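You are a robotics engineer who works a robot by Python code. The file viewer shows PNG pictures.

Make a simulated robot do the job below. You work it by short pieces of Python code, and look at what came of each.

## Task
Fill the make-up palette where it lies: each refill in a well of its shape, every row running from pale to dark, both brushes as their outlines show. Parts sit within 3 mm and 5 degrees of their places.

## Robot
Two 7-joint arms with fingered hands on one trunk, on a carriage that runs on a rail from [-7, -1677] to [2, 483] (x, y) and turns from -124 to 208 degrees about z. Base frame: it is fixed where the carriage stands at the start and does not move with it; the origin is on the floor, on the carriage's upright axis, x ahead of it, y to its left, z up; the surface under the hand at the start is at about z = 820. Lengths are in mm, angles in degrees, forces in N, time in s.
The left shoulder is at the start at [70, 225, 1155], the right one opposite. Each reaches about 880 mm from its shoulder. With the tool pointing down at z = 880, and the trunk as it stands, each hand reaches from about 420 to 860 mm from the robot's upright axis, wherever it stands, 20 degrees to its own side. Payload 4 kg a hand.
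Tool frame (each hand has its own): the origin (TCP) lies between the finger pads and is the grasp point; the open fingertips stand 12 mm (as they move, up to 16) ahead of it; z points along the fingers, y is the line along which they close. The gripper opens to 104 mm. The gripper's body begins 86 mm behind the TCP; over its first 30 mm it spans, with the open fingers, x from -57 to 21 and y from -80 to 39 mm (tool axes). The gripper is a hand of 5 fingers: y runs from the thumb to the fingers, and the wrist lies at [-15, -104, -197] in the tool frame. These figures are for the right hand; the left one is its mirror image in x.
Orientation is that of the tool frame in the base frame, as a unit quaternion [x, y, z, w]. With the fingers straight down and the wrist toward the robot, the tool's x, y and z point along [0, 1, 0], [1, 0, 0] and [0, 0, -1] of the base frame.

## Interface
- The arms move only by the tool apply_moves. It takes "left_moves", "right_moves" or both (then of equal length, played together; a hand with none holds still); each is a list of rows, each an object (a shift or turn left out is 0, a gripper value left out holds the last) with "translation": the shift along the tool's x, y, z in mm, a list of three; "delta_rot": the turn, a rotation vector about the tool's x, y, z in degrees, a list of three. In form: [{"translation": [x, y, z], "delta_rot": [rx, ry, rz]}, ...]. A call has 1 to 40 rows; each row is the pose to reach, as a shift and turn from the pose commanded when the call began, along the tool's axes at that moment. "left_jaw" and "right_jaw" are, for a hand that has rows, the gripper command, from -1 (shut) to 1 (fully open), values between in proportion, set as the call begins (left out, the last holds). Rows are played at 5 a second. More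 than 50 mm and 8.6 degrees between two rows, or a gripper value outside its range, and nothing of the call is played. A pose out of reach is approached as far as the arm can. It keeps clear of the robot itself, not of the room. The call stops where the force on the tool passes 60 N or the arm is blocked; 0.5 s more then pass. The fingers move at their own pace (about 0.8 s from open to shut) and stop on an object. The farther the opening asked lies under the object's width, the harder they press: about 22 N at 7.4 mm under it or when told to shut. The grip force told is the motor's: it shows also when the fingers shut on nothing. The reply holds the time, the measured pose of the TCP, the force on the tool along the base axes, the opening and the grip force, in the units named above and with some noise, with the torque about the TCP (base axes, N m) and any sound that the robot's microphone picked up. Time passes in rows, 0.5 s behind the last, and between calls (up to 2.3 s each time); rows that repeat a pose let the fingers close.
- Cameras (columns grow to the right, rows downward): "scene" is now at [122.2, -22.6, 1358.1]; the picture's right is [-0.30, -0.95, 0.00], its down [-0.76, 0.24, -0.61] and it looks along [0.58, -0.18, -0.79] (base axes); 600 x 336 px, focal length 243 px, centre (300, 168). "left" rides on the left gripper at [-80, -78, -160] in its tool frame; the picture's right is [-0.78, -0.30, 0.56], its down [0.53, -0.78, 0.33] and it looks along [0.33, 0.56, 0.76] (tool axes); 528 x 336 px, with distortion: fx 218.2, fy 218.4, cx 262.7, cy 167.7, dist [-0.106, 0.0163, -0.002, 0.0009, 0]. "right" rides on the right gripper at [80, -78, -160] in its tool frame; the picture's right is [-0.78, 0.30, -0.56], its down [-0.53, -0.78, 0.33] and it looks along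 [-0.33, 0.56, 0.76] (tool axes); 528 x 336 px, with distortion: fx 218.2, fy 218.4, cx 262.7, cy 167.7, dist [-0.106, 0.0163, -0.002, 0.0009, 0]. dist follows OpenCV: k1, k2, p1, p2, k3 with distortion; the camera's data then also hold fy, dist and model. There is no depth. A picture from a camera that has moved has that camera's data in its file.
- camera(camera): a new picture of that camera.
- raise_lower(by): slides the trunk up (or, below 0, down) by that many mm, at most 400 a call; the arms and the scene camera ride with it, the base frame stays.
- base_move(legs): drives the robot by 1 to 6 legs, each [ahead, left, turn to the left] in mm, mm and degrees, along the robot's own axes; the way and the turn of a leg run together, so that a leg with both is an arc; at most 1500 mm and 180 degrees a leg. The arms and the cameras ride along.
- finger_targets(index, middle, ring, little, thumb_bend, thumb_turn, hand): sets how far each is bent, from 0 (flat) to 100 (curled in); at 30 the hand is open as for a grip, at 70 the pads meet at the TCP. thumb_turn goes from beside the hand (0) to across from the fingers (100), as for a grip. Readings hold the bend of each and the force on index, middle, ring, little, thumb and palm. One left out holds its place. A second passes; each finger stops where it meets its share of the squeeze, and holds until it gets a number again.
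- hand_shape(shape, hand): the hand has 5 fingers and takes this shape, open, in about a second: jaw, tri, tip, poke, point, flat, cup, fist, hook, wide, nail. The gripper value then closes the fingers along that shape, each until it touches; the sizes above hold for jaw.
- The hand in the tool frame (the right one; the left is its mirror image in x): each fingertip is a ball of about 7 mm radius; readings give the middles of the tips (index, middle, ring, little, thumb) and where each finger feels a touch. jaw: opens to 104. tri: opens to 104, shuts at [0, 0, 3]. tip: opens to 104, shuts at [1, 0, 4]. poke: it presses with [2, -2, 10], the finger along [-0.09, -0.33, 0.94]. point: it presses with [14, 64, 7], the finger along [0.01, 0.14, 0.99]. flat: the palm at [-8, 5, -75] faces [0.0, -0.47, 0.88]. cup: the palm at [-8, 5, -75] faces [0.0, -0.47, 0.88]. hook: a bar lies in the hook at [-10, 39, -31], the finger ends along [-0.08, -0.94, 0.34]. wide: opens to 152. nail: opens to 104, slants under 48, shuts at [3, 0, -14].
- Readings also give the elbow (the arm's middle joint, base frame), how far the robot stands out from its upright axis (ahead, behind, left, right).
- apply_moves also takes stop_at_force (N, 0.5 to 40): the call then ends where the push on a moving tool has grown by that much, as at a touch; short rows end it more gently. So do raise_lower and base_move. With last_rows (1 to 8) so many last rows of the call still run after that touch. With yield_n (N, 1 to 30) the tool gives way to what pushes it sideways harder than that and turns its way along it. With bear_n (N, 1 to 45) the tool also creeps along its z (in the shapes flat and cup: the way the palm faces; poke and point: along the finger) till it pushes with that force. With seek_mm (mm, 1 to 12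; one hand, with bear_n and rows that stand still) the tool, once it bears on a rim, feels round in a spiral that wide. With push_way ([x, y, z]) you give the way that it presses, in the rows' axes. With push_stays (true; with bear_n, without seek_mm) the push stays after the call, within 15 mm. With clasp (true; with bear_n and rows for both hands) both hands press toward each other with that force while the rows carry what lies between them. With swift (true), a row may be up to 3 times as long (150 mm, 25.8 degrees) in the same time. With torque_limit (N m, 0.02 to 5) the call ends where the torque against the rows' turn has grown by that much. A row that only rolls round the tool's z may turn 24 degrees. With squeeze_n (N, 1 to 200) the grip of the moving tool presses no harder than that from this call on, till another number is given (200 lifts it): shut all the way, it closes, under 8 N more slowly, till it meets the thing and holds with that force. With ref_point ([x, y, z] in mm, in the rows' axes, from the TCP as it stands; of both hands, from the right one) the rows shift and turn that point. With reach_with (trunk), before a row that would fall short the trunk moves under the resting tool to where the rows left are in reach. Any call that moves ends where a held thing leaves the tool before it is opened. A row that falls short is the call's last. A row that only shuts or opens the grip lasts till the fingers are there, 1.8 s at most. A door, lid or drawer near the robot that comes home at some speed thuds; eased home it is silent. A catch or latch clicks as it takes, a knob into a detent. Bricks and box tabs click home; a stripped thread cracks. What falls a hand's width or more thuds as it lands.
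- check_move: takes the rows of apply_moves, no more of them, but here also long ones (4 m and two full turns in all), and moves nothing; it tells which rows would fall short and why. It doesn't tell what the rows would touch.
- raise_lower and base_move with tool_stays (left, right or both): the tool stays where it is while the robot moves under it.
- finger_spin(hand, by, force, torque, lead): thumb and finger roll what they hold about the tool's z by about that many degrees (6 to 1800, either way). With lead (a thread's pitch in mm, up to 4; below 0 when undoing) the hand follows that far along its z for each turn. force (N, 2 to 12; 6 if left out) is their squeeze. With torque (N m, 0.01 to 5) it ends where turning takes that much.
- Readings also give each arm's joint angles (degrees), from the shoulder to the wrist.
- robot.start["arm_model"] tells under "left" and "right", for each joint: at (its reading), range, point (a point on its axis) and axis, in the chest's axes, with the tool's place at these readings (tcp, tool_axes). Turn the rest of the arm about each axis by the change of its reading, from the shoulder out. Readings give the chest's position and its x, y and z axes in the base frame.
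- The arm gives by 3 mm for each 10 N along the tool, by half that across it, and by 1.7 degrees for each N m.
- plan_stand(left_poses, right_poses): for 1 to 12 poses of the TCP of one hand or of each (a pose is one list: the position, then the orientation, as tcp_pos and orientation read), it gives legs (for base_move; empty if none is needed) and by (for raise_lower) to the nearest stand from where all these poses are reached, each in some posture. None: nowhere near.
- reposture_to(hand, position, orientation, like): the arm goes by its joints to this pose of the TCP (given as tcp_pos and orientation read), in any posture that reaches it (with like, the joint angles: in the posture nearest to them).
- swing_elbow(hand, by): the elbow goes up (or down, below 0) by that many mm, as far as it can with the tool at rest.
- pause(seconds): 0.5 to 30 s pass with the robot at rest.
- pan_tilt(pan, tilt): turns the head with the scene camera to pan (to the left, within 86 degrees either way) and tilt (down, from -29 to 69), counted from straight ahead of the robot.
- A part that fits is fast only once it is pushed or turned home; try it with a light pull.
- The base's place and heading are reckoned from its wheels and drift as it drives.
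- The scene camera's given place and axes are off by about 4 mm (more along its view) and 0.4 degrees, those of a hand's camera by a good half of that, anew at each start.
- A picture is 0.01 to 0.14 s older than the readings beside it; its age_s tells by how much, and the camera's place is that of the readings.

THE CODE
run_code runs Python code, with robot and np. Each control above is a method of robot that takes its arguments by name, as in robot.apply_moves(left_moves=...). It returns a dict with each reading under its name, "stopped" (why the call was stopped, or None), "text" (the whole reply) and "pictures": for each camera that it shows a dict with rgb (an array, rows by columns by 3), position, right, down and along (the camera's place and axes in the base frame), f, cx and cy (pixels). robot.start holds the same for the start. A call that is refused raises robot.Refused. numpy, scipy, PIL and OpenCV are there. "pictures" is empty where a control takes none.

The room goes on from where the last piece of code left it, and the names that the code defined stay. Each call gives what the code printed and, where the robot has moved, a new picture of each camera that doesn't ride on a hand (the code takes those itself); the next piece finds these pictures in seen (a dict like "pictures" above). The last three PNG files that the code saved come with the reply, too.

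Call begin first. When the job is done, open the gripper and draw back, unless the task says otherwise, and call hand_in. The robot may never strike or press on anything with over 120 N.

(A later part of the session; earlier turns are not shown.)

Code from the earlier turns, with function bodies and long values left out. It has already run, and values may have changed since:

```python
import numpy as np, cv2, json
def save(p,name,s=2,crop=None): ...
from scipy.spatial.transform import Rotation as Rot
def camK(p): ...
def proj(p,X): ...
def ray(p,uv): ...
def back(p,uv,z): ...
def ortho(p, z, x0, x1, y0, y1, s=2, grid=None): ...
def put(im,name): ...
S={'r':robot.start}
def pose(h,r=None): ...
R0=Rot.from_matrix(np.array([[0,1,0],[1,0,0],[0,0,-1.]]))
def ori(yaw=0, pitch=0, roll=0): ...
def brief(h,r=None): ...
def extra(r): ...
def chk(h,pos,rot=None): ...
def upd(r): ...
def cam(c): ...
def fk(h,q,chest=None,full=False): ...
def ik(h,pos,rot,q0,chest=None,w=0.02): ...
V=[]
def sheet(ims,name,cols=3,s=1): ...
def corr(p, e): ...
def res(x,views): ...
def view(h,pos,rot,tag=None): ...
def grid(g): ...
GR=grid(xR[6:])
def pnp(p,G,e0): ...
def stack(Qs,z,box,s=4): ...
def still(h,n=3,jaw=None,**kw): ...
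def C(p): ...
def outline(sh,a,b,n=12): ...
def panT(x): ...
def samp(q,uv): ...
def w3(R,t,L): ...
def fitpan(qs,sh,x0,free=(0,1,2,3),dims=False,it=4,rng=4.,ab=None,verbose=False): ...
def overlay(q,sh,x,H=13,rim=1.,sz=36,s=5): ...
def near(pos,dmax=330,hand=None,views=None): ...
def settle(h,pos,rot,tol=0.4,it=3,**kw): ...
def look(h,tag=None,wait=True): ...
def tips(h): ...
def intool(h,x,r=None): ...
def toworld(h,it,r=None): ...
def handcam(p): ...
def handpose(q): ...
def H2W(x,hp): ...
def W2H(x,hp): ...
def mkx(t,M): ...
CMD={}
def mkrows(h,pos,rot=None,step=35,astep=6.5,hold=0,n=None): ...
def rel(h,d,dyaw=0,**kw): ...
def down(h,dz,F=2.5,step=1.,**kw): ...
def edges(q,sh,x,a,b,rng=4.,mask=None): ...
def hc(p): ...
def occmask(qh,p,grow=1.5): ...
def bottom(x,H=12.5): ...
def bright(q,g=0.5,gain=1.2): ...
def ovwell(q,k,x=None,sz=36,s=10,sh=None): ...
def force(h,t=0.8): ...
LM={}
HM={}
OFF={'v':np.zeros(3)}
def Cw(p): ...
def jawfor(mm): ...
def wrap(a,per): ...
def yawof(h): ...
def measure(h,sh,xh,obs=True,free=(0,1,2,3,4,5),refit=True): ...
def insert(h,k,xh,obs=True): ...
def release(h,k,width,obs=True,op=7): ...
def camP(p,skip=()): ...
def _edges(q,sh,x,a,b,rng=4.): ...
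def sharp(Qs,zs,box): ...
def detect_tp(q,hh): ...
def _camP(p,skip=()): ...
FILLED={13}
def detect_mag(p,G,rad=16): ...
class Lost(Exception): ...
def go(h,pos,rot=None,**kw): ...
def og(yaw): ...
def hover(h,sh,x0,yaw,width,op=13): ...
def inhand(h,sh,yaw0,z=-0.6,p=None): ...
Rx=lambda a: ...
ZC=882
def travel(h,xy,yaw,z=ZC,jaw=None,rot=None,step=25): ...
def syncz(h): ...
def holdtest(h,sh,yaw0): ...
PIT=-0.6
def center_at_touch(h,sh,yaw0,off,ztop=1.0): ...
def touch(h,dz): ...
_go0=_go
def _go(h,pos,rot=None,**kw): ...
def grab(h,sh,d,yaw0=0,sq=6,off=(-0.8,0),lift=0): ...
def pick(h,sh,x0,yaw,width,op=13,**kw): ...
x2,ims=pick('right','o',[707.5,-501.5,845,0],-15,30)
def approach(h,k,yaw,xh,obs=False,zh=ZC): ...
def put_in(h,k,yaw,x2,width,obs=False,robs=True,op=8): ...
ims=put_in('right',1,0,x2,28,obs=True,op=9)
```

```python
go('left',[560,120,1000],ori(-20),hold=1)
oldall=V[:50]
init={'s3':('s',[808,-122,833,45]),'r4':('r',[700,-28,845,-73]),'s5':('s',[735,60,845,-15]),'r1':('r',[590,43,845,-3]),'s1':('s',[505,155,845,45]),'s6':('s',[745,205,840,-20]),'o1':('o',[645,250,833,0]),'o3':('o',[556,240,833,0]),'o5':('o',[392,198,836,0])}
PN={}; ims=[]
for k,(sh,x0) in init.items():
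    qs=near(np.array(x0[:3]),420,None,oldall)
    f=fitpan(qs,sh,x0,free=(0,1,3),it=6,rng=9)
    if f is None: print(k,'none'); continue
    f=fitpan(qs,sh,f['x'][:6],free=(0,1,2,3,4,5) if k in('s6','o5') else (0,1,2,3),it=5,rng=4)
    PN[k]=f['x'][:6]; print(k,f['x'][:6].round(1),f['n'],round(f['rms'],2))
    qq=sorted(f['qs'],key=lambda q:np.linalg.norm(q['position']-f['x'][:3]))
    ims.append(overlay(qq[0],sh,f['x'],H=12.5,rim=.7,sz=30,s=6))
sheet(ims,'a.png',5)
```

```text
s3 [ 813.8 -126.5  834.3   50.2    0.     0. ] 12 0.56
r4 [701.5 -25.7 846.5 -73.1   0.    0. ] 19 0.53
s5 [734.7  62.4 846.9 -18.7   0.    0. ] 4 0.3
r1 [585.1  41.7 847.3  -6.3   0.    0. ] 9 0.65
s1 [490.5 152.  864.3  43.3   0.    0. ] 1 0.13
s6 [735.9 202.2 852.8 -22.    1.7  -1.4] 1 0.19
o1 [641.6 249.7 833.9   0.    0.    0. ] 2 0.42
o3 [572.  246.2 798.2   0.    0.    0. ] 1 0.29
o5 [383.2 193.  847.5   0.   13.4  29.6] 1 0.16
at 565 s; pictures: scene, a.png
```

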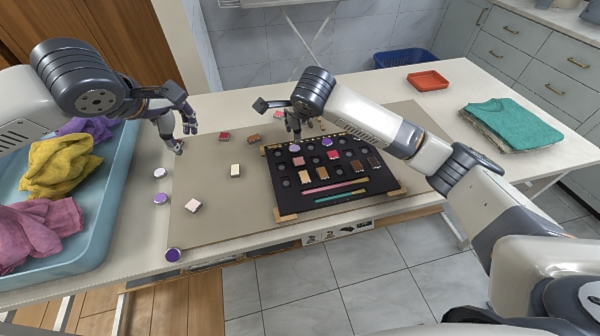

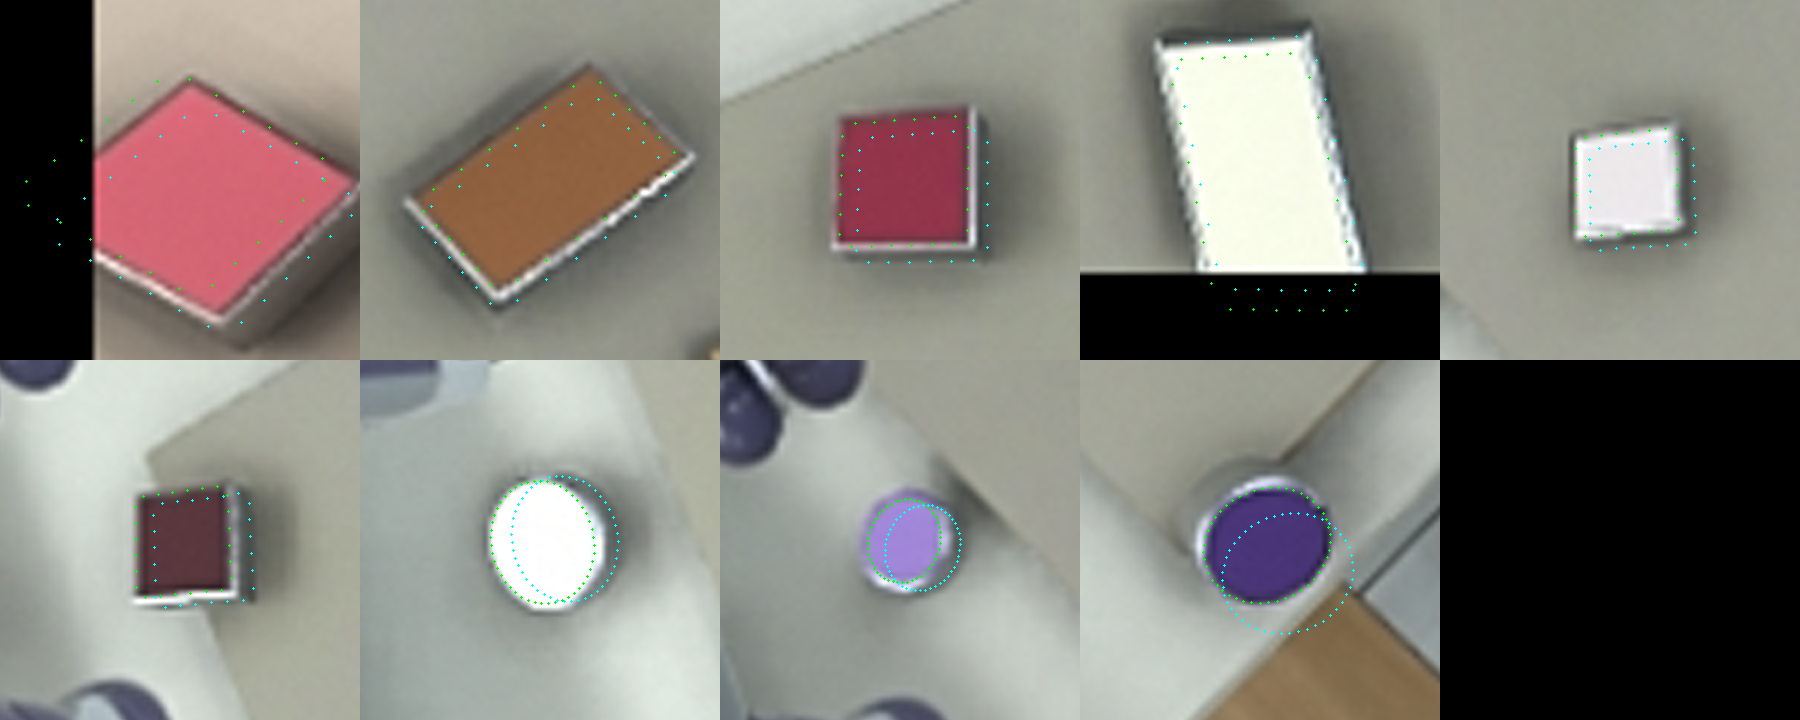

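```python
travel('right',[720,-130],-20,z=900)
for pp,yw in [([813.8,-126.5,831],-39.8),([813.8,-126.5,831],50.2),([701.5,-25.7,843],16.9),([734.7,62.4,843],-18.7),([585,42,843],83.7)]:
    print(pp,yw,chk('right',pp,og(yw))['text'].split('\n')[0][:250])
```

```text
[813.8, -126.5, 831] -39.8 right hand would fall short: row 1 (row 1: the arm is stretched; short by 19.0 mm and 3.0 degrees; no clear posture reaches the last pose from here; with reach_with the robot looks for a place from which the rows are in reach)
[813.8, -126.5, 831] 50.2 right hand would fall short: row 1 (row 1: the arm is stretched; short by 21.0 mm and 13.0 degrees; no clear posture reaches the last pose from here; with reach_with the robot looks for a place from which the rows are in reach)
[701.5, -25.7, 843] 16.9 every row is in reach
[734.7, 62.4, 843] -18.7 right hand would fall short: row 1 (row 1: the arm would meet the other arm; short by 24.0 mm and 0.0 degrees; the last pose is in reach with the trunk moved by -100.0 mm; with reach_with the robot looks for a place from which the rows are in reach)
[585, 42, 843] 83.7 every row is in reach
at 567 s; pictures: scene
```

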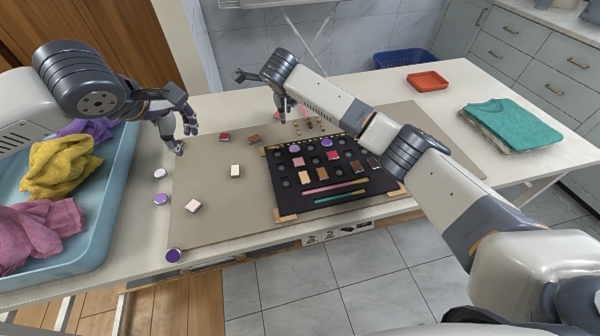

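```python
go('left',[480,230,1020],ori(0),hold=1)
x2,ims=pick('right','r',[701.5,-25.7,845,-73.1],16.9,22,op=11,lift=0.5)
x2[5]=1.5
if x2[0]>-6 and abs(x2[1])<3:
    ims+=put_in('right',15,90,x2,22,obs=False,robs=False,op=6)
sheet(ims,'a.png',4)
```

```text
hover fit [700.5 -26.8 845.  -72.8] 40 0.2 offset [ -1.3   0.2 -27.6] 0.6
 touch z 843.1 [0.0, 0.0, 0.1, 0.0, 2.1, 0.0] centring [-0.5 -0.4 -0.4]
 F [0.1, 0.7, 3.2] open 13.8 gf 5.5 stop=None tips [[8.6, 15.7, 5.5], [-8.8, 14.8, 5.2], [0.1, -18.8, 3.8]] ff [3.8, 4.1, 0.0, 0.1, 9.7, 0.0] touch [[8.8, 11.0, 4.9], [-9.3, 10
in hand [-3.4  -0.21  0.6  87.54] 41 0.22 finger centre -1.8
in hand [-3.58 -0.27  0.6  88.56] 44 0.23 finger centre -2.8
  openings 13.8 [13.9, 14.2] creep [-0.19 -0.06] tips [[9.1, 14.6, 3.3], [-8.8, 14.8, 5.2], [-0.3, -20.2, 4.4]] ff [4.0, 4.0, 0.0, 0.1, 8.1, 0.0] touch [[9.6, 9.4, 4.4], [-9.2, 9.6, 5.3], None, None, [-0.6, -14.3, 3.4]]
  in hand [-4.1 -0.8  0.6 87.2 -0.   1.5]
  err [ 0.44 -0.82] yaw 1.9 bottom z 861.3 pnp 9 0.12 fit 42 0.44
  in hand [-4.2 -1.   0.6 87.7  0.   1.5]
  err [0.19 0.16] yaw 0.6 bottom z 852.0 pnp 9 0.17 fit 42 0.38
  after contact: hand z 860.6 bottom-well [-0.   0.5  6.7] pan [ 505.  -233.4  861.2  181.    -1.5   -0.5] F [ 0.  -0.7  1.3] pnp 8 0.13 fit 41 0.20
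  seated? [ 0.4  2.8 13.3 -1.2  0.   0. ] 1 36 0.36
at 598 s; pictures: scene, a.png
```

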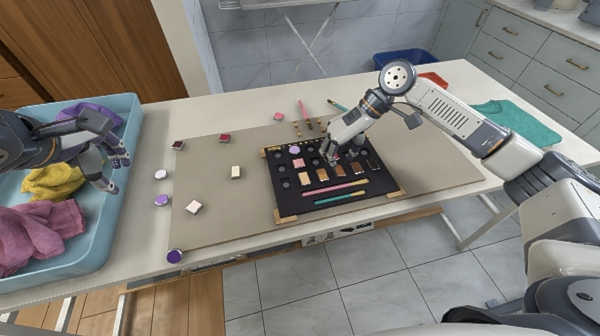

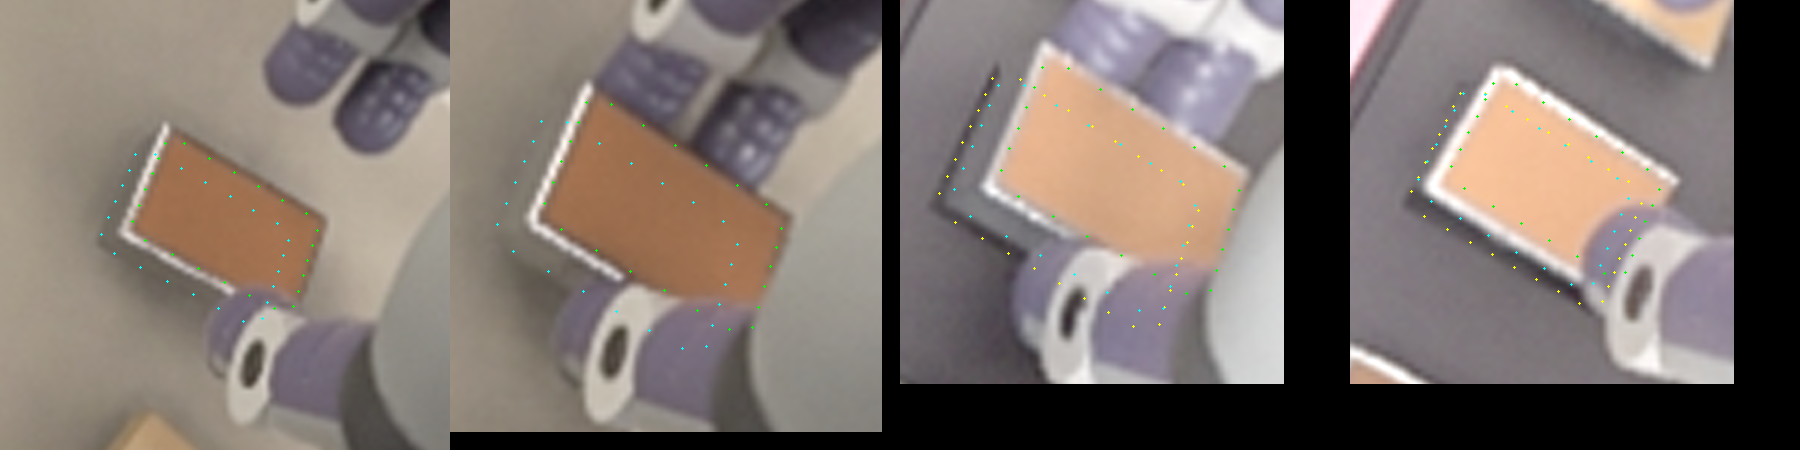

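```python
FILLED|={1,3,5,7,9,13,14,15,16,17}
def views(h,lst):
    out=[]
    for pos,o in lst:
        go(h,pos,ori(*o),hold=2); p=look(h); q,n,rm=camP(p); q['occ']=HM[h]; print('view',n,round(rm,2),(q['position']-Cw(p)['position']).round(1)); out.append(q)
    return out
def audit(qs,ks):
    res_={}
    for k in ks:
        sh='osr'[k//6]; W=GR[k]
        g=fitpan(qs,sh,np.r_[W[:2],855.6,-0.27,0,0],free=(0,1,2,3,4,5),dims=True,it=6,rng=4)
        if g is None: print(k,'none'); continue
        res_[k]=g; print(k,(g['x']-np.r_[W,0,0,0,0,0]).round(1),g['n'],round(g['rms'],2))
    return res_
qs=views('right',[([560,-260,935],(50,)),([580,-330,930],(10,)),([520,-320,925],(-40,)),([560,-300,930],(0,-25,15))])
A=audit(qs,sorted(FILLED))
sheet([ovwell(q,15,A[15]['x'],sz=32,s=6) for q in qs],'a.png',4); sheet(qs,'b.png',2,1.5)
```

```text
view 17 0.17 [-1.7  1.8  1.3]
view 15 0.13 [0.8 0.7 1. ]
view 11 0.12 [ 0.7 -1.8  0.6]
view 13 0.14 [-0.5 -1.4  1. ]
1 [-0.6 -0.6 12.6 -0.3  3.  -2.7 15.2 15.2] 3 0.17
3 [ 1.2 -0.3 12.2 -0.3  2.2  0.6 14.8 14.8] 3 0.29
5 [ 0.8  0.3 12.1 -0.3  0.1 -1.5 14.2 14.2] 3 0.15
7 [ 0.2  1.3 12.  -0.7 -1.3 -2.2 14.3 14.3] 3 0.19
9 [ 0.8  0.1 12.5  0.  -0.2 -0.9 13.7 13.7] 4 0.21
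13 [ 0.1  0.6 11.8  0.9 -0.5 -0.2 19.6 11.2] 2 0.16
14 [ 0.2  0.1 12.3  0.6 -1.5  1.7 19.7 11.4] 4 0.22
15 [ 0.5  0.8 14.3 -0.8 18.3 -0.3 19.  10.6] 4 0.16
16 [-0.5  0.2 13.9  0.6  3.1 -6.8 18.2 10.5] 4 0.15
17 [-0.6  0.2 12.7  0.5  2.8 -1.1 18.2 10.6] 4 0.13
at 609 s; pictures: scene, a.png, b.png
```

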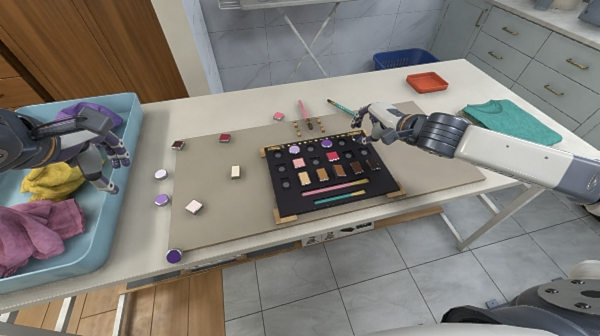

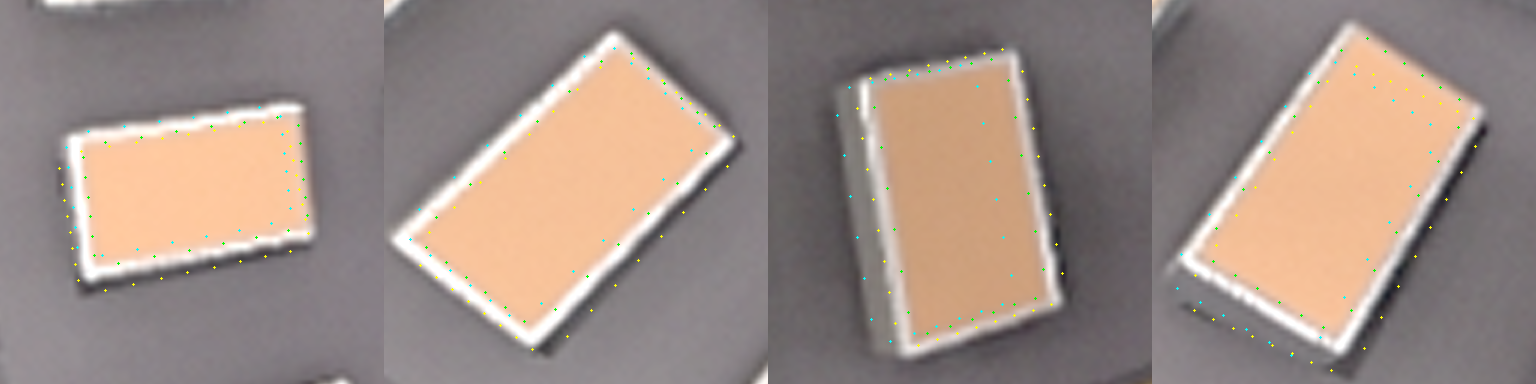

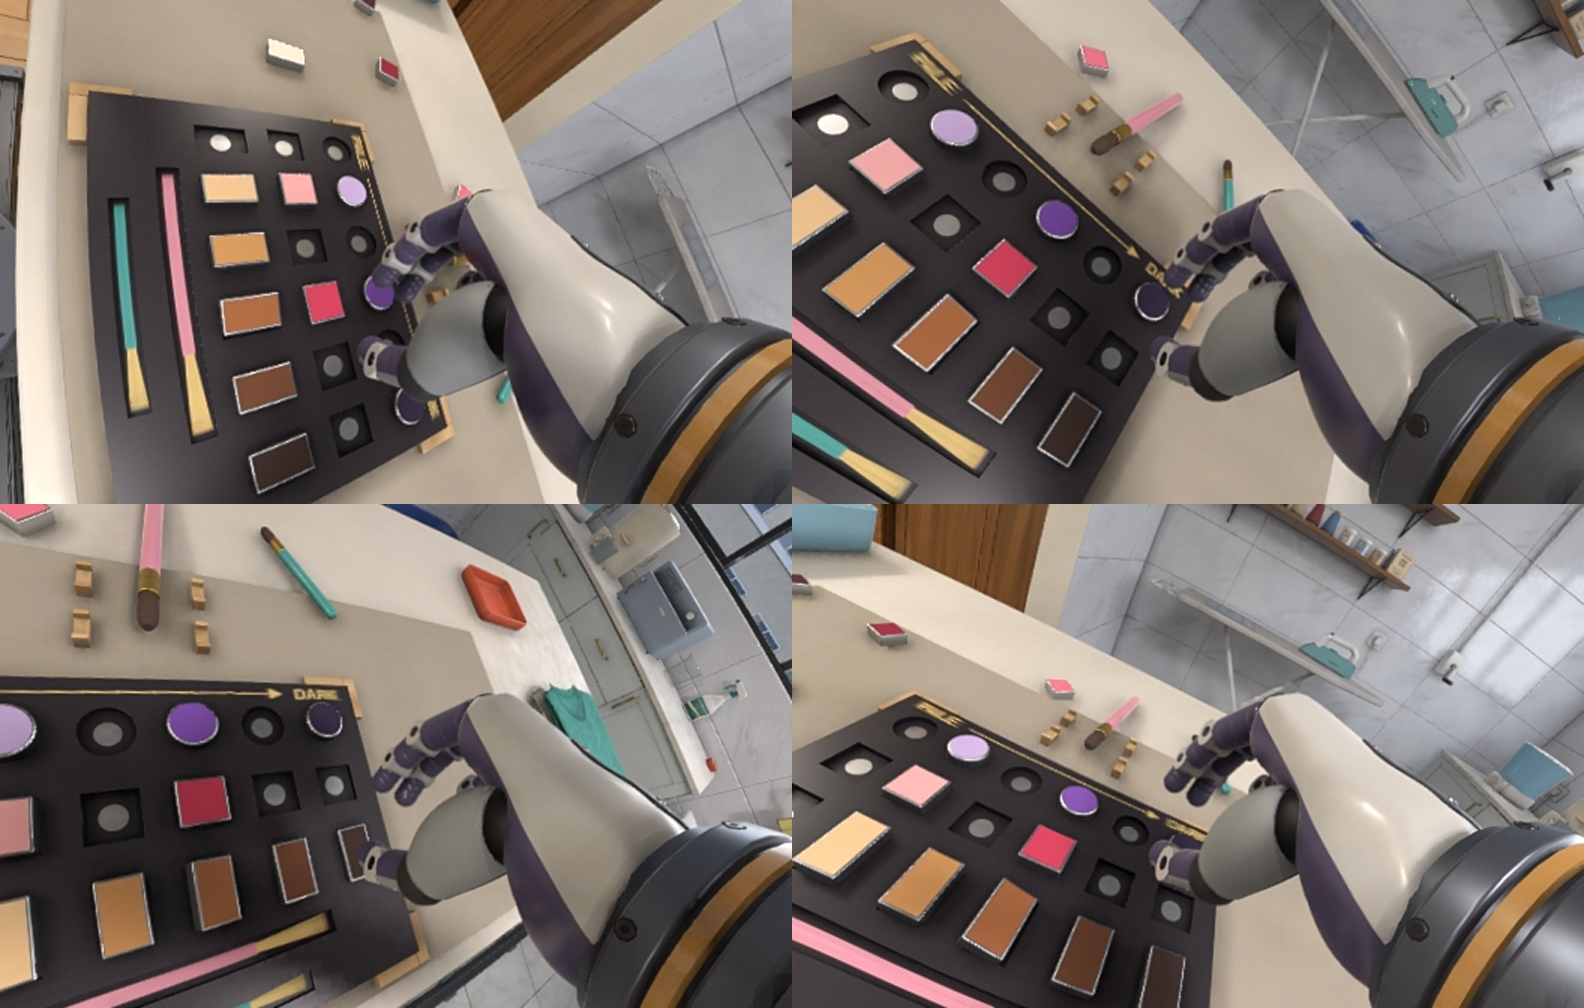

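```python
for k,g in A.items():
    if k not in(15,16): LM[k]=np.r_[fitpan(qs,'osr'[k//6],np.r_[g['x'][:2],854.8,g['x'][3],0,0],free=(0,1,3),it=4,rng=3)['x'][:6]]
LM.pop(16,None)
h='right'
go(h,[505,-212,890],ori(0),hold=1)
r=upd(robot.hand_shape(shape='poke',hand='right')); print(tips(h),r['right_fingertips'])
go(h,[505,-212,872],ori(0),hold=2)
p=look(h); q,n,rm=camP(p); hp=handpose(q); tipw=hp[0]+hp[1].apply(R0.apply(S['r']['right_fingertips'][0])); print(n,rm,hp[0],tipw)
im=ovwell(q,15,A[15]['x'],sz=60,s=6)
put(im,'a.png')
```

```text
tips [[2.0, 6.6, 4.3], [-8.5, -3.4, -43.6], [9.8, 1.5, -38.8]] ff [0.0, 0.1, 0.1, 0.1, 0.0, 0.0] touch None [[2.0, 6.6, 4.3], [-8.5, -3.4, -43.6], [-24.9, -7.7, -52.1], [-38.6, -8.6, -56.3], [9.8, 1.5, -38.8]]
13 0.2011289940978439 [ 504.86740224 -211.5998684   874.14738414] [ 504.86116362 -210.04148865  870.42966796]
at 613 s; pictures: scene, a.png
```

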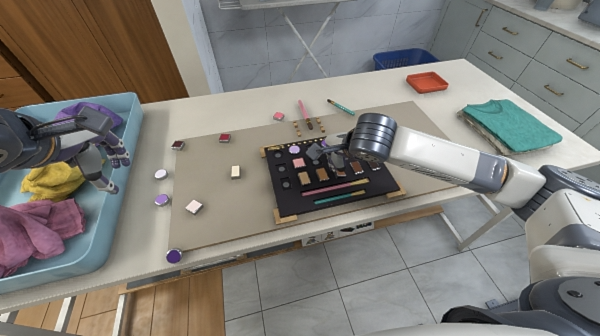

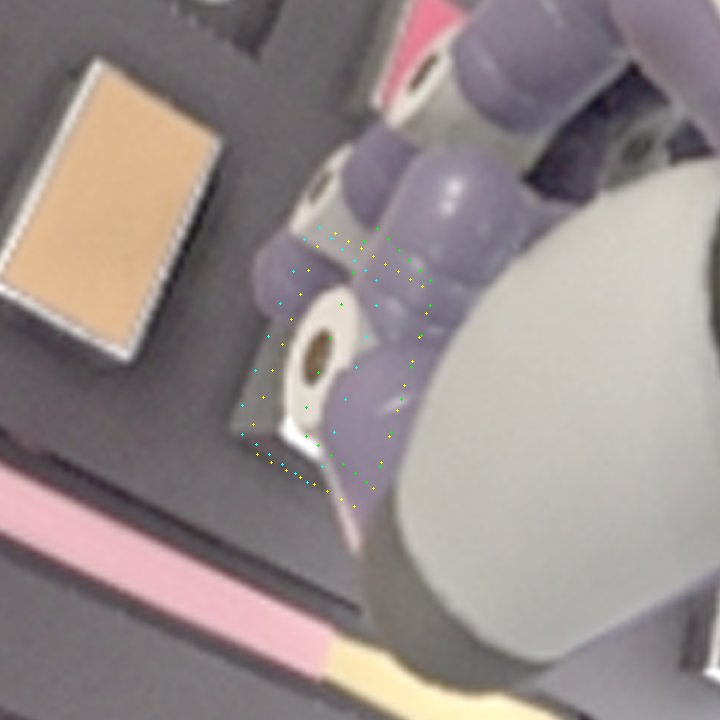

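```python
go('left',[590,-30,915],ori(-80,-30),hold=1)
r=rel(h,[0.3,0,-13.8],n=10,stop_at_force=3,hold=1,quiet=False); print(tips(h))
ql=camP(look('left'))[0]; ims=[ovwell(ql,15,sz=32,s=6)]
r=rel(h,[0,-8.2,0],n=12,stop_at_force=3,hold=1,quiet=False); print(tips(h))
ql=camP(look('left'))[0]; ims.append(ovwell(ql,15,sz=32,s=6))
rel(h,[0,5,0],n=3); rel(h,[0,0,30],step=10,hold=1)
ql=camP(look('left'))[0]; ims.append(ovwell(ql,15,sz=32,s=6))
sheet(ims,'a.png',3,1.3)
```

```text
right t=619 pos [ 505.8 -211.4  859.1] yaw 0.2 zax [-0.001 -0.004 -1.   ] F [0.1, 0.1, -0.1] open 0.2 gf 0.1 stop=None err 1.2 []
tips [[1.6, 0.0, 3.7], [-9.3, -3.4, -47.3], [6.4, -3.0, -40.9]] ff [0.0, 0.0, 0.1, 0.0, 0.1, 0.0] touch None
right t=622 pos [ 506.  -218.5  859.2] yaw 0.2 zax [-0.001 -0.004 -1.   ] F [0.0, 0.6, -0.2] open 0.2 gf 0.1 stop=None err 2.1 []
tips [[1.8, -0.7, 3.0], [-9.3, -3.4, -47.3], [6.0, -3.8, -41.0]] ff [1.5, 0.0, 0.0, 0.0, 0.0, 0.1] touch [[-3.6, -1.1, 3.8], None, None, None, None]
at 626 s; pictures: scene, a.png
```

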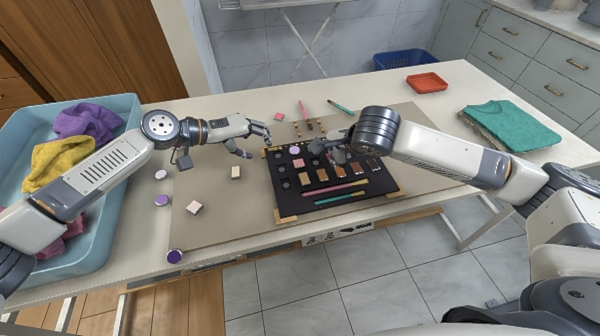

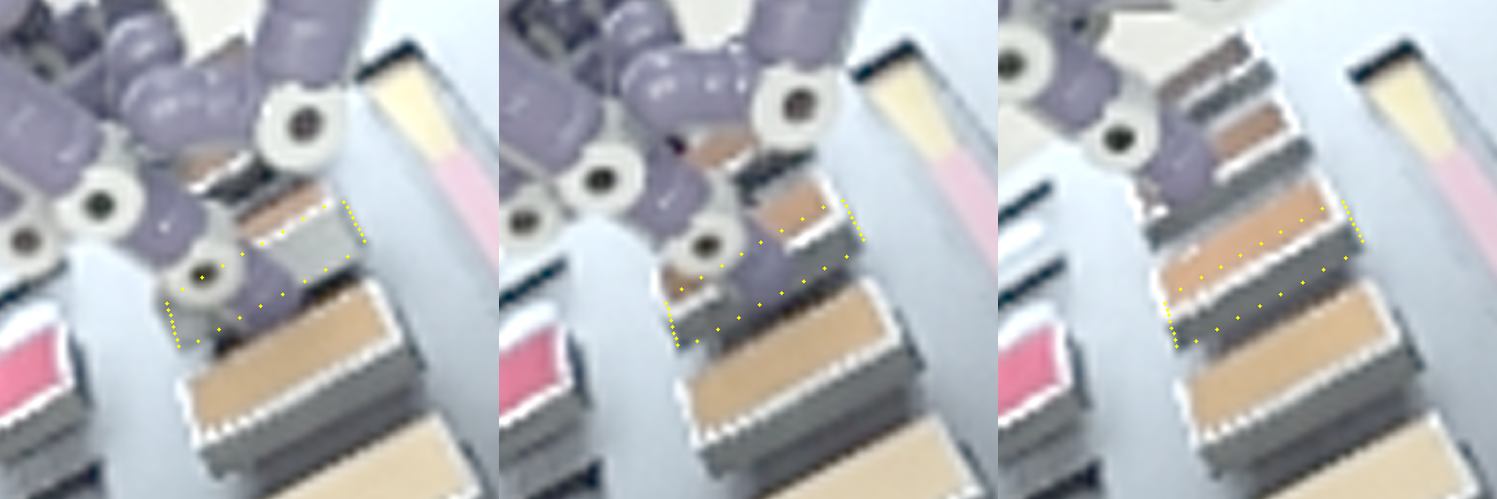

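```python
upd(robot.hand_shape(shape='tri',hand='right')); still('right',2,jawfor(42))
qs=views('right',[([570,-340,905],(0,-30,0)),([600,-330,905],(45,-30,0)),([590,-290,905],(70,-25,0)),([560,-360,930],(10,0,0))])
ql=camP(look('left'))[0]
A=audit(qs+[ql],[14,15,16,17,9,5,3])
sheet([ovwell(q,16,sz=45,s=6) for q in qs+[ql]],'a.png',3)
```

```text
right t=630 pos [ 566.2 -339.6  907. ] yaw 0.0 zax [ 0.503  0.003 -0.864] F [0.1, 0.0, -0.3] open 41.8 gf 0.1 stop=None err 4.3 []
view 8 0.1 [-0.5  2.2  0.8]
view 13 0.21 [-1.3  2.1 -0.6]
view 15 0.26 [-3.3  1.1  1.7]
view 15 0.09 [ 0.3 -0.7  1.2]
14 [ 0.1 -0.2 13.6  0.3  0.3 -0.1 18.  10.8] 4 0.19
15 [-0.1 -0.8 13.2 -0.3 -1.7 -0.1 18.4 10.4] 5 0.27
16 [-0.5  0.1 12.9 -0.4 -0.1 -0.8 18.3 10.6] 5 0.23
17 [-0.7  0.3 13.  -0.   1.3 -0.6 18.3 10.6] 5 0.15
9 [ 0.3 -0.1 13.3  0.   0.6 -0.4 13.5 13.5] 5 0.37
5 [ 1.2  0.3 12.2 -0.3  0.8 -1.3 14.5 14.5] 5 0.25
3 [ 0.6 -0.5 12.8 -0.3  1.   0.5 14.6 14.6] 5 0.33
at 640 s; pictures: scene, a.png
```

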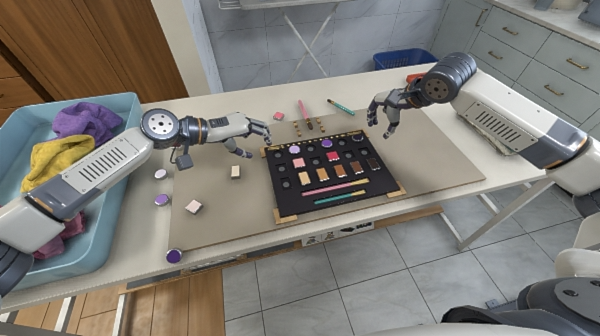

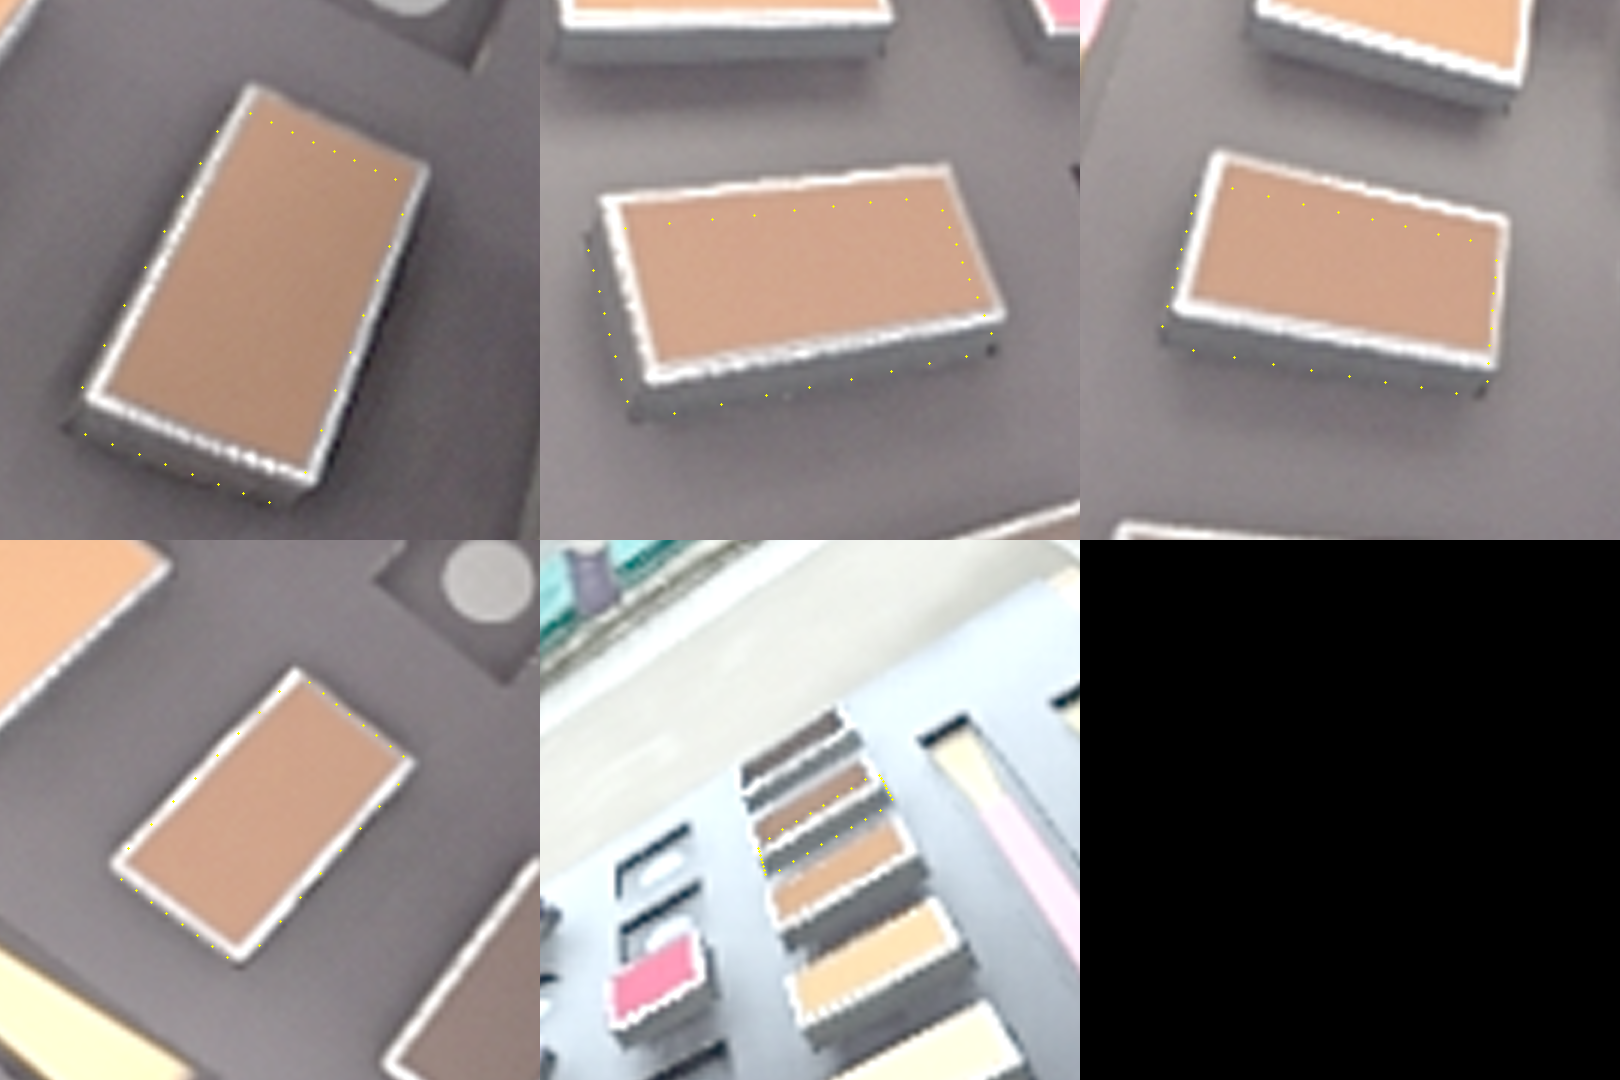

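```python
for k in(14,15,16,17): LM[k]=np.r_[A[k]['x'][:2],855.1,A[k]['x'][3],0,0]
for k in LM: 
    LM[k]=fitpan(qs+[ql],'osr'[k//6],np.r_[LM[k][:2],855.1,LM[k][3],0,0],free=(0,1,3),it=4,rng=3)['x'][:6]
go('left',[500,200,1030],ori(-20),hold=1); go('left',[420,330,1080],ori(0),hold=1)
travel('right',[660,-60],-5,z=900)
t=chk('right',[734.7,62.4,843],og(-18.7))['text']; print(t.split('\n')[0])
assert t.startswith('every')
x2,ims=pick('right','s',[734.7,62.4,845,-18.7],-18.7,28,op=12,lift=1.2)
sheet(ims,'a.png',4)
```

```text
every row is in reach
hover fit [735.8  61.1 845.  -18.6] 44 0.28 offset [  0.4  -0.6 -26.1] 0.3
 touch z 843.9 [0.0, 0.0, 0.1, 0.1, 3.3, 0.0] centring [-1.1 -0.  -0.2]
 [-0.4, -0.5, 2.7] open 24.4 gf 6.0 stop=None tips [[7.7, 16.8, 4.2], [-8.2, 16.4, 4.1], [0.8, -23.7, 2.7]] ff [2.6, 3.0, 0.1, 0.1, 7.3, 0.0] touch [[9.5, 11.6, 3.8], [-8.5, 12
in hand [-3.8  -0.35  0.6  -0.28] 39 0.32 finger centre -3.5
in hand [-3.61 -0.67  0.6  -0.69] 39 0.22 finger centre -3.3
  openings 24.4 [24.9, 24.8] creep [ 0.2  -0.32] tips [[7.7, 16.8, 4.2], [-8.7, 17.3, 4.7], [0.8, -23.7, 2.7]] ff [3.0, 2.7, 0.0, 0.1, 5.7, 0.0] touch [[8.2, 12.2, 4.0], [-9.3, 11.5, 4.1], None, None, [-0.3, -18.5, 4.0]]
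at 664 s; pictures: scene, a.png
```

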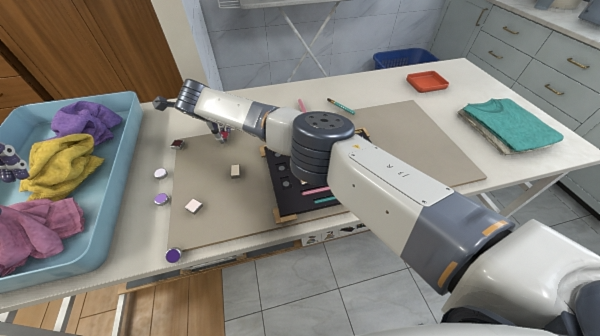

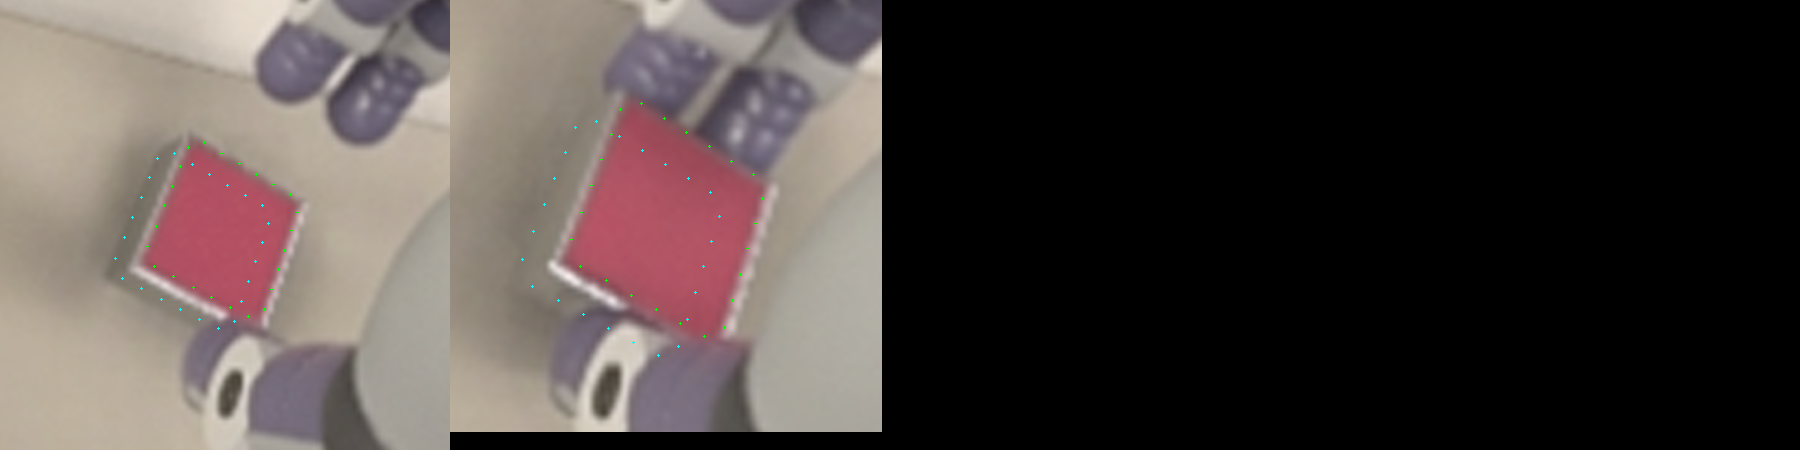

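```python
travel('right',[565,-284],0)
go('left',[560,120,1000],ori(-40,-10)); go('left',[640,-110,908],ori(-80,-30),hold=1)
x2[5]=1.5
ims=put_in('right',10,0,x2,28,obs=True,op=6); FILLED.add(10)
sheet(ims,'a.png',4)
```

```text
in hand [-3.7 -0.5  0.8  1.4  1.2 -0.5]
  err [ 0.53 -1.27] yaw -1.8 bottom z 861.5 pnp 10 0.14 obs 16 0.20 fit 87 0.16
  in hand [-4.1  0.   1.6  0.5  0.2  0.1]
  err [-0.27  0.08] yaw 0.4 bottom z 851.7 pnp 9 0.14 obs 15 0.21 fit 86 0.16
  after contact: hand z 859.6 bottom-well [0.4 0.8 6.4] pan [ 561.2 -283.9  861.    -1.2    1.    -0.6] F [ 0.  -0.6 -0.5] pnp 7 0.15 obs 15 0.22 fit 79 0.14
  after contact: hand z 859.6 bottom-well [0.3 0.  6.6] pan [ 560.6 -284.7  861.2   -1.5    0.9   -2.7] F [ 0.5  0.2 -0.2] pnp 8 0.20 obs 15 0.22 fit 84 0.14
  seated? [ 0.2  0.4 13.9  1.2 -0.5 -3. ] 2 90 0.27
  level fit [ 0.2  0.  13.1  0.1] 0.18
at 688 s; pictures: scene, a.png
```

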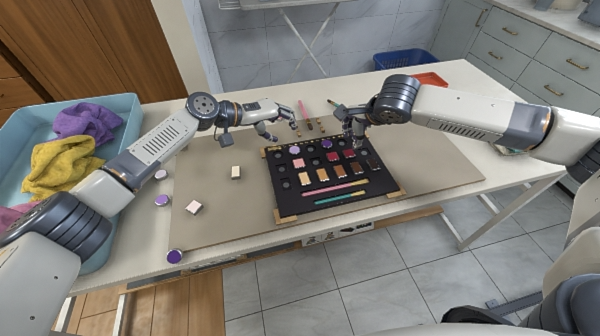

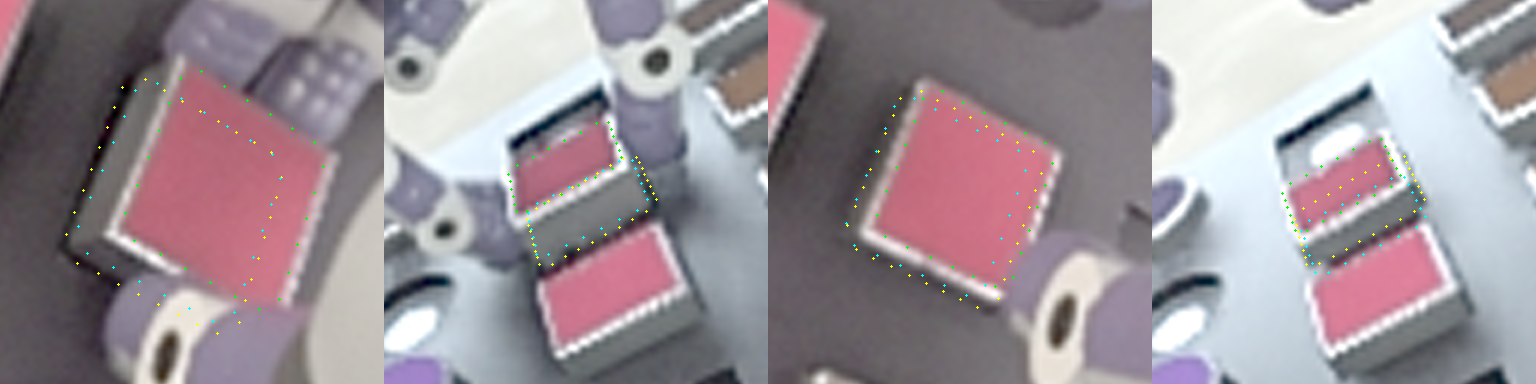

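```python
travel('left',[590,30],-85,z=905)
go('right',[580,-300,930],ori(50,-20)); go('right',[590,-235,915],ori(80,-30),hold=1)
print(chk('left',[585,42,843],og(-96))['text'].split('\n')[0], chk('left',[505,-84,858],og(-90))['text'].split('\n')[0])
x2,ims=pick('left','r',[585.5,42,846,-6.3],-96.3,22,op=12,lift=2.0)
sheet(ims,'a.png',4)
```

```text
every row is in reach every row is in reach
hover fit [587.6  42.1 846.   -5.7] 44 0.18 offset [  1.5   0.1 -25. ] 0.4
 touch z 845.5 [0.1, 0.0, 0.0, 0.0, 2.3, 0.1] centring [ 0.6  0.8 -0.2]
 F [0.3, 0.3, 0.2] open 17.1 gf 6.2 stop=None tips [[-8.6, 14.5, 4.0], [7.9, 16.1, 4.0], [0.3, -18.6, 2.8]] ff [3.6, 2.8, 0.0, 0.0, 6.4, 0.1] touch [[-7.5, 10.5, 4.5], [8.9, 10
in hand [-1.82  0.01  0.6  88.65] 46 0.44 finger centre -2.3
in hand [-1.93  0.07  0.6  88.61] 48 0.43 finger centre -2.3
  openings 17.1 [17.1, 17.1] creep [-0.1   0.06] tips [[-8.6, 14.5, 4.0], [7.9, 16.1, 4.0], [0.3, -20.0, 3.3]] ff [3.6, 2.8, 0.0, 0.1, 6.4, 0.0] touch [[-8.3, 10.0, 3.6], [8.8, 10.1, 3.8], None, None, [0.1, -14.4, 4.1]]
at 710 s; pictures: scene, a.png
```

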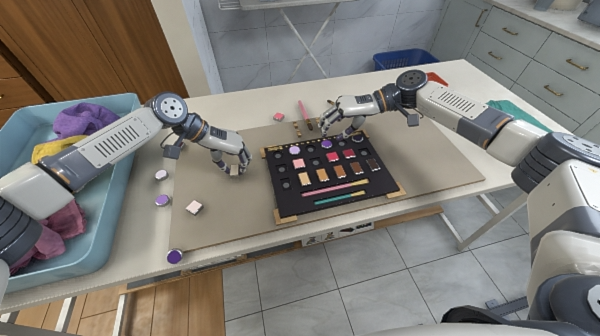

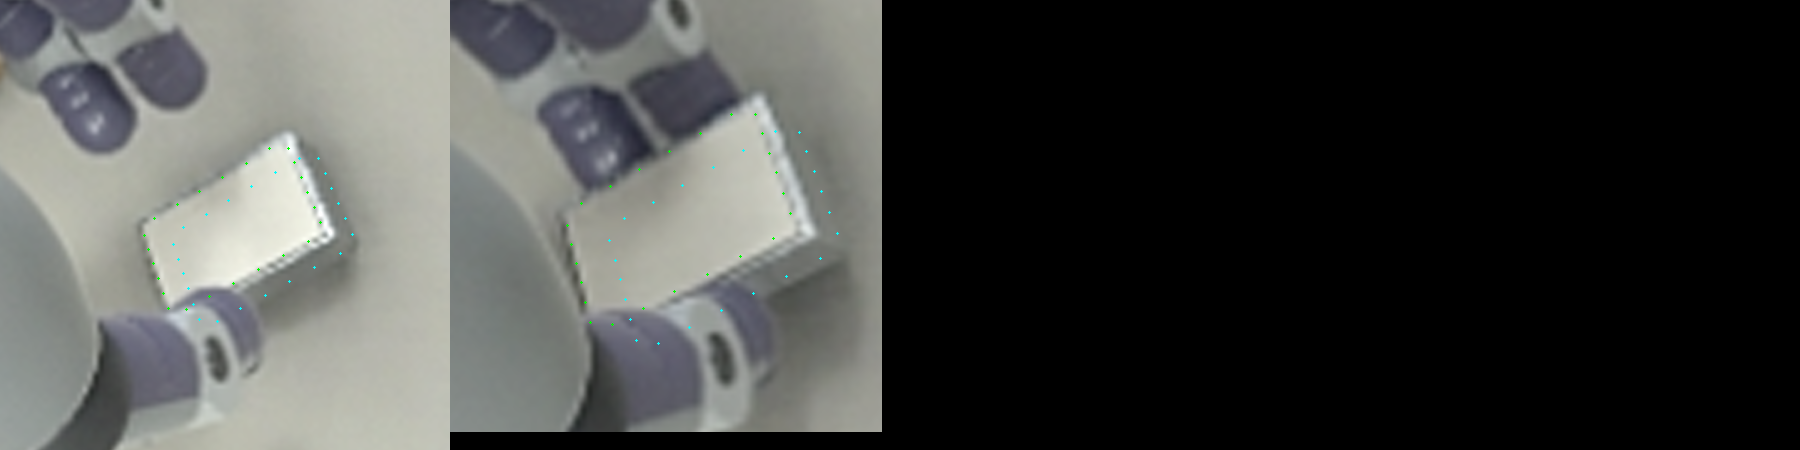

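```python
Ro=ori(35,-25); print(chk('right',[520,-260,915],Ro)['text'].split('\n')[0])
go('right',[520,-260,915],Ro,hold=1)
x2[5]=1.0
xh,i1=approach('left',12,-90,x2,obs=True)
sheet(i1,'a.png',4,1.5)
```

```text
every row is in reach
left t=714 pos [538.4 -34.3 880.5] yaw -92.3 zax [-0.002 -0.012 -1.   ] F [1.0, -0.1, -0.2] open 0.7 gf 0.0 stop=stopped in row 6 (left hand): the hel err 61.3 ['stopped in row 6 (left hand): the held thing left the tool; the commanded pose is now the measured one']
Traceback (most recent call last):
  File "code67", line 5, in <module>
    xh,i1=approach('left',12,-90,x2,obs=True)
          ~~~~~~~~^^^^^^^^^^^^^^^^^^^^^^^^^^^
  File "code56", line 4, in approach
    travel(h,W[:2]-d[:2],yaw,z=zh); go(h,[W[0]-d[0],W[1]-d[1],873],og(yaw),step=10,hold=2)
    ~~~~~~^^^^^^^^^^^^^^^^^^^^^^^^
  File "code54", line 8, in travel
    return go(h,[xy[0],xy[1],z],rot=rot if rot is not None else og(yaw),jaw=jaw,hold=1,step=step,astep=6)
  File "code44", line 6, in go
    if r['stopped'] and 'left the tool' in r['stopped']: raise Lost(r['stopped'])
                                                         ^^^^^^^^^^^^^^^^^^^^^^^^
Lost: stopped in row 6 (left hand): the held thing left the tool; the commanded pose is now the measured one
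at 714 s; pictures: scene
```

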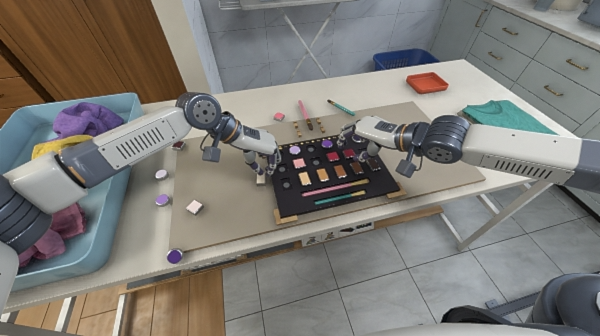

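```python
still('left',3,jawfor(36))
go('left',[548,-5,895],og(-90),hold=2)
p=look('left'); q=camP(p)[0]; save(p,'b.png',2)
put(ortho(q,845,480,620,-90,50,4,20),'a.png')
```

```text
at 717 s; pictures: scene, b.png, a.png
```

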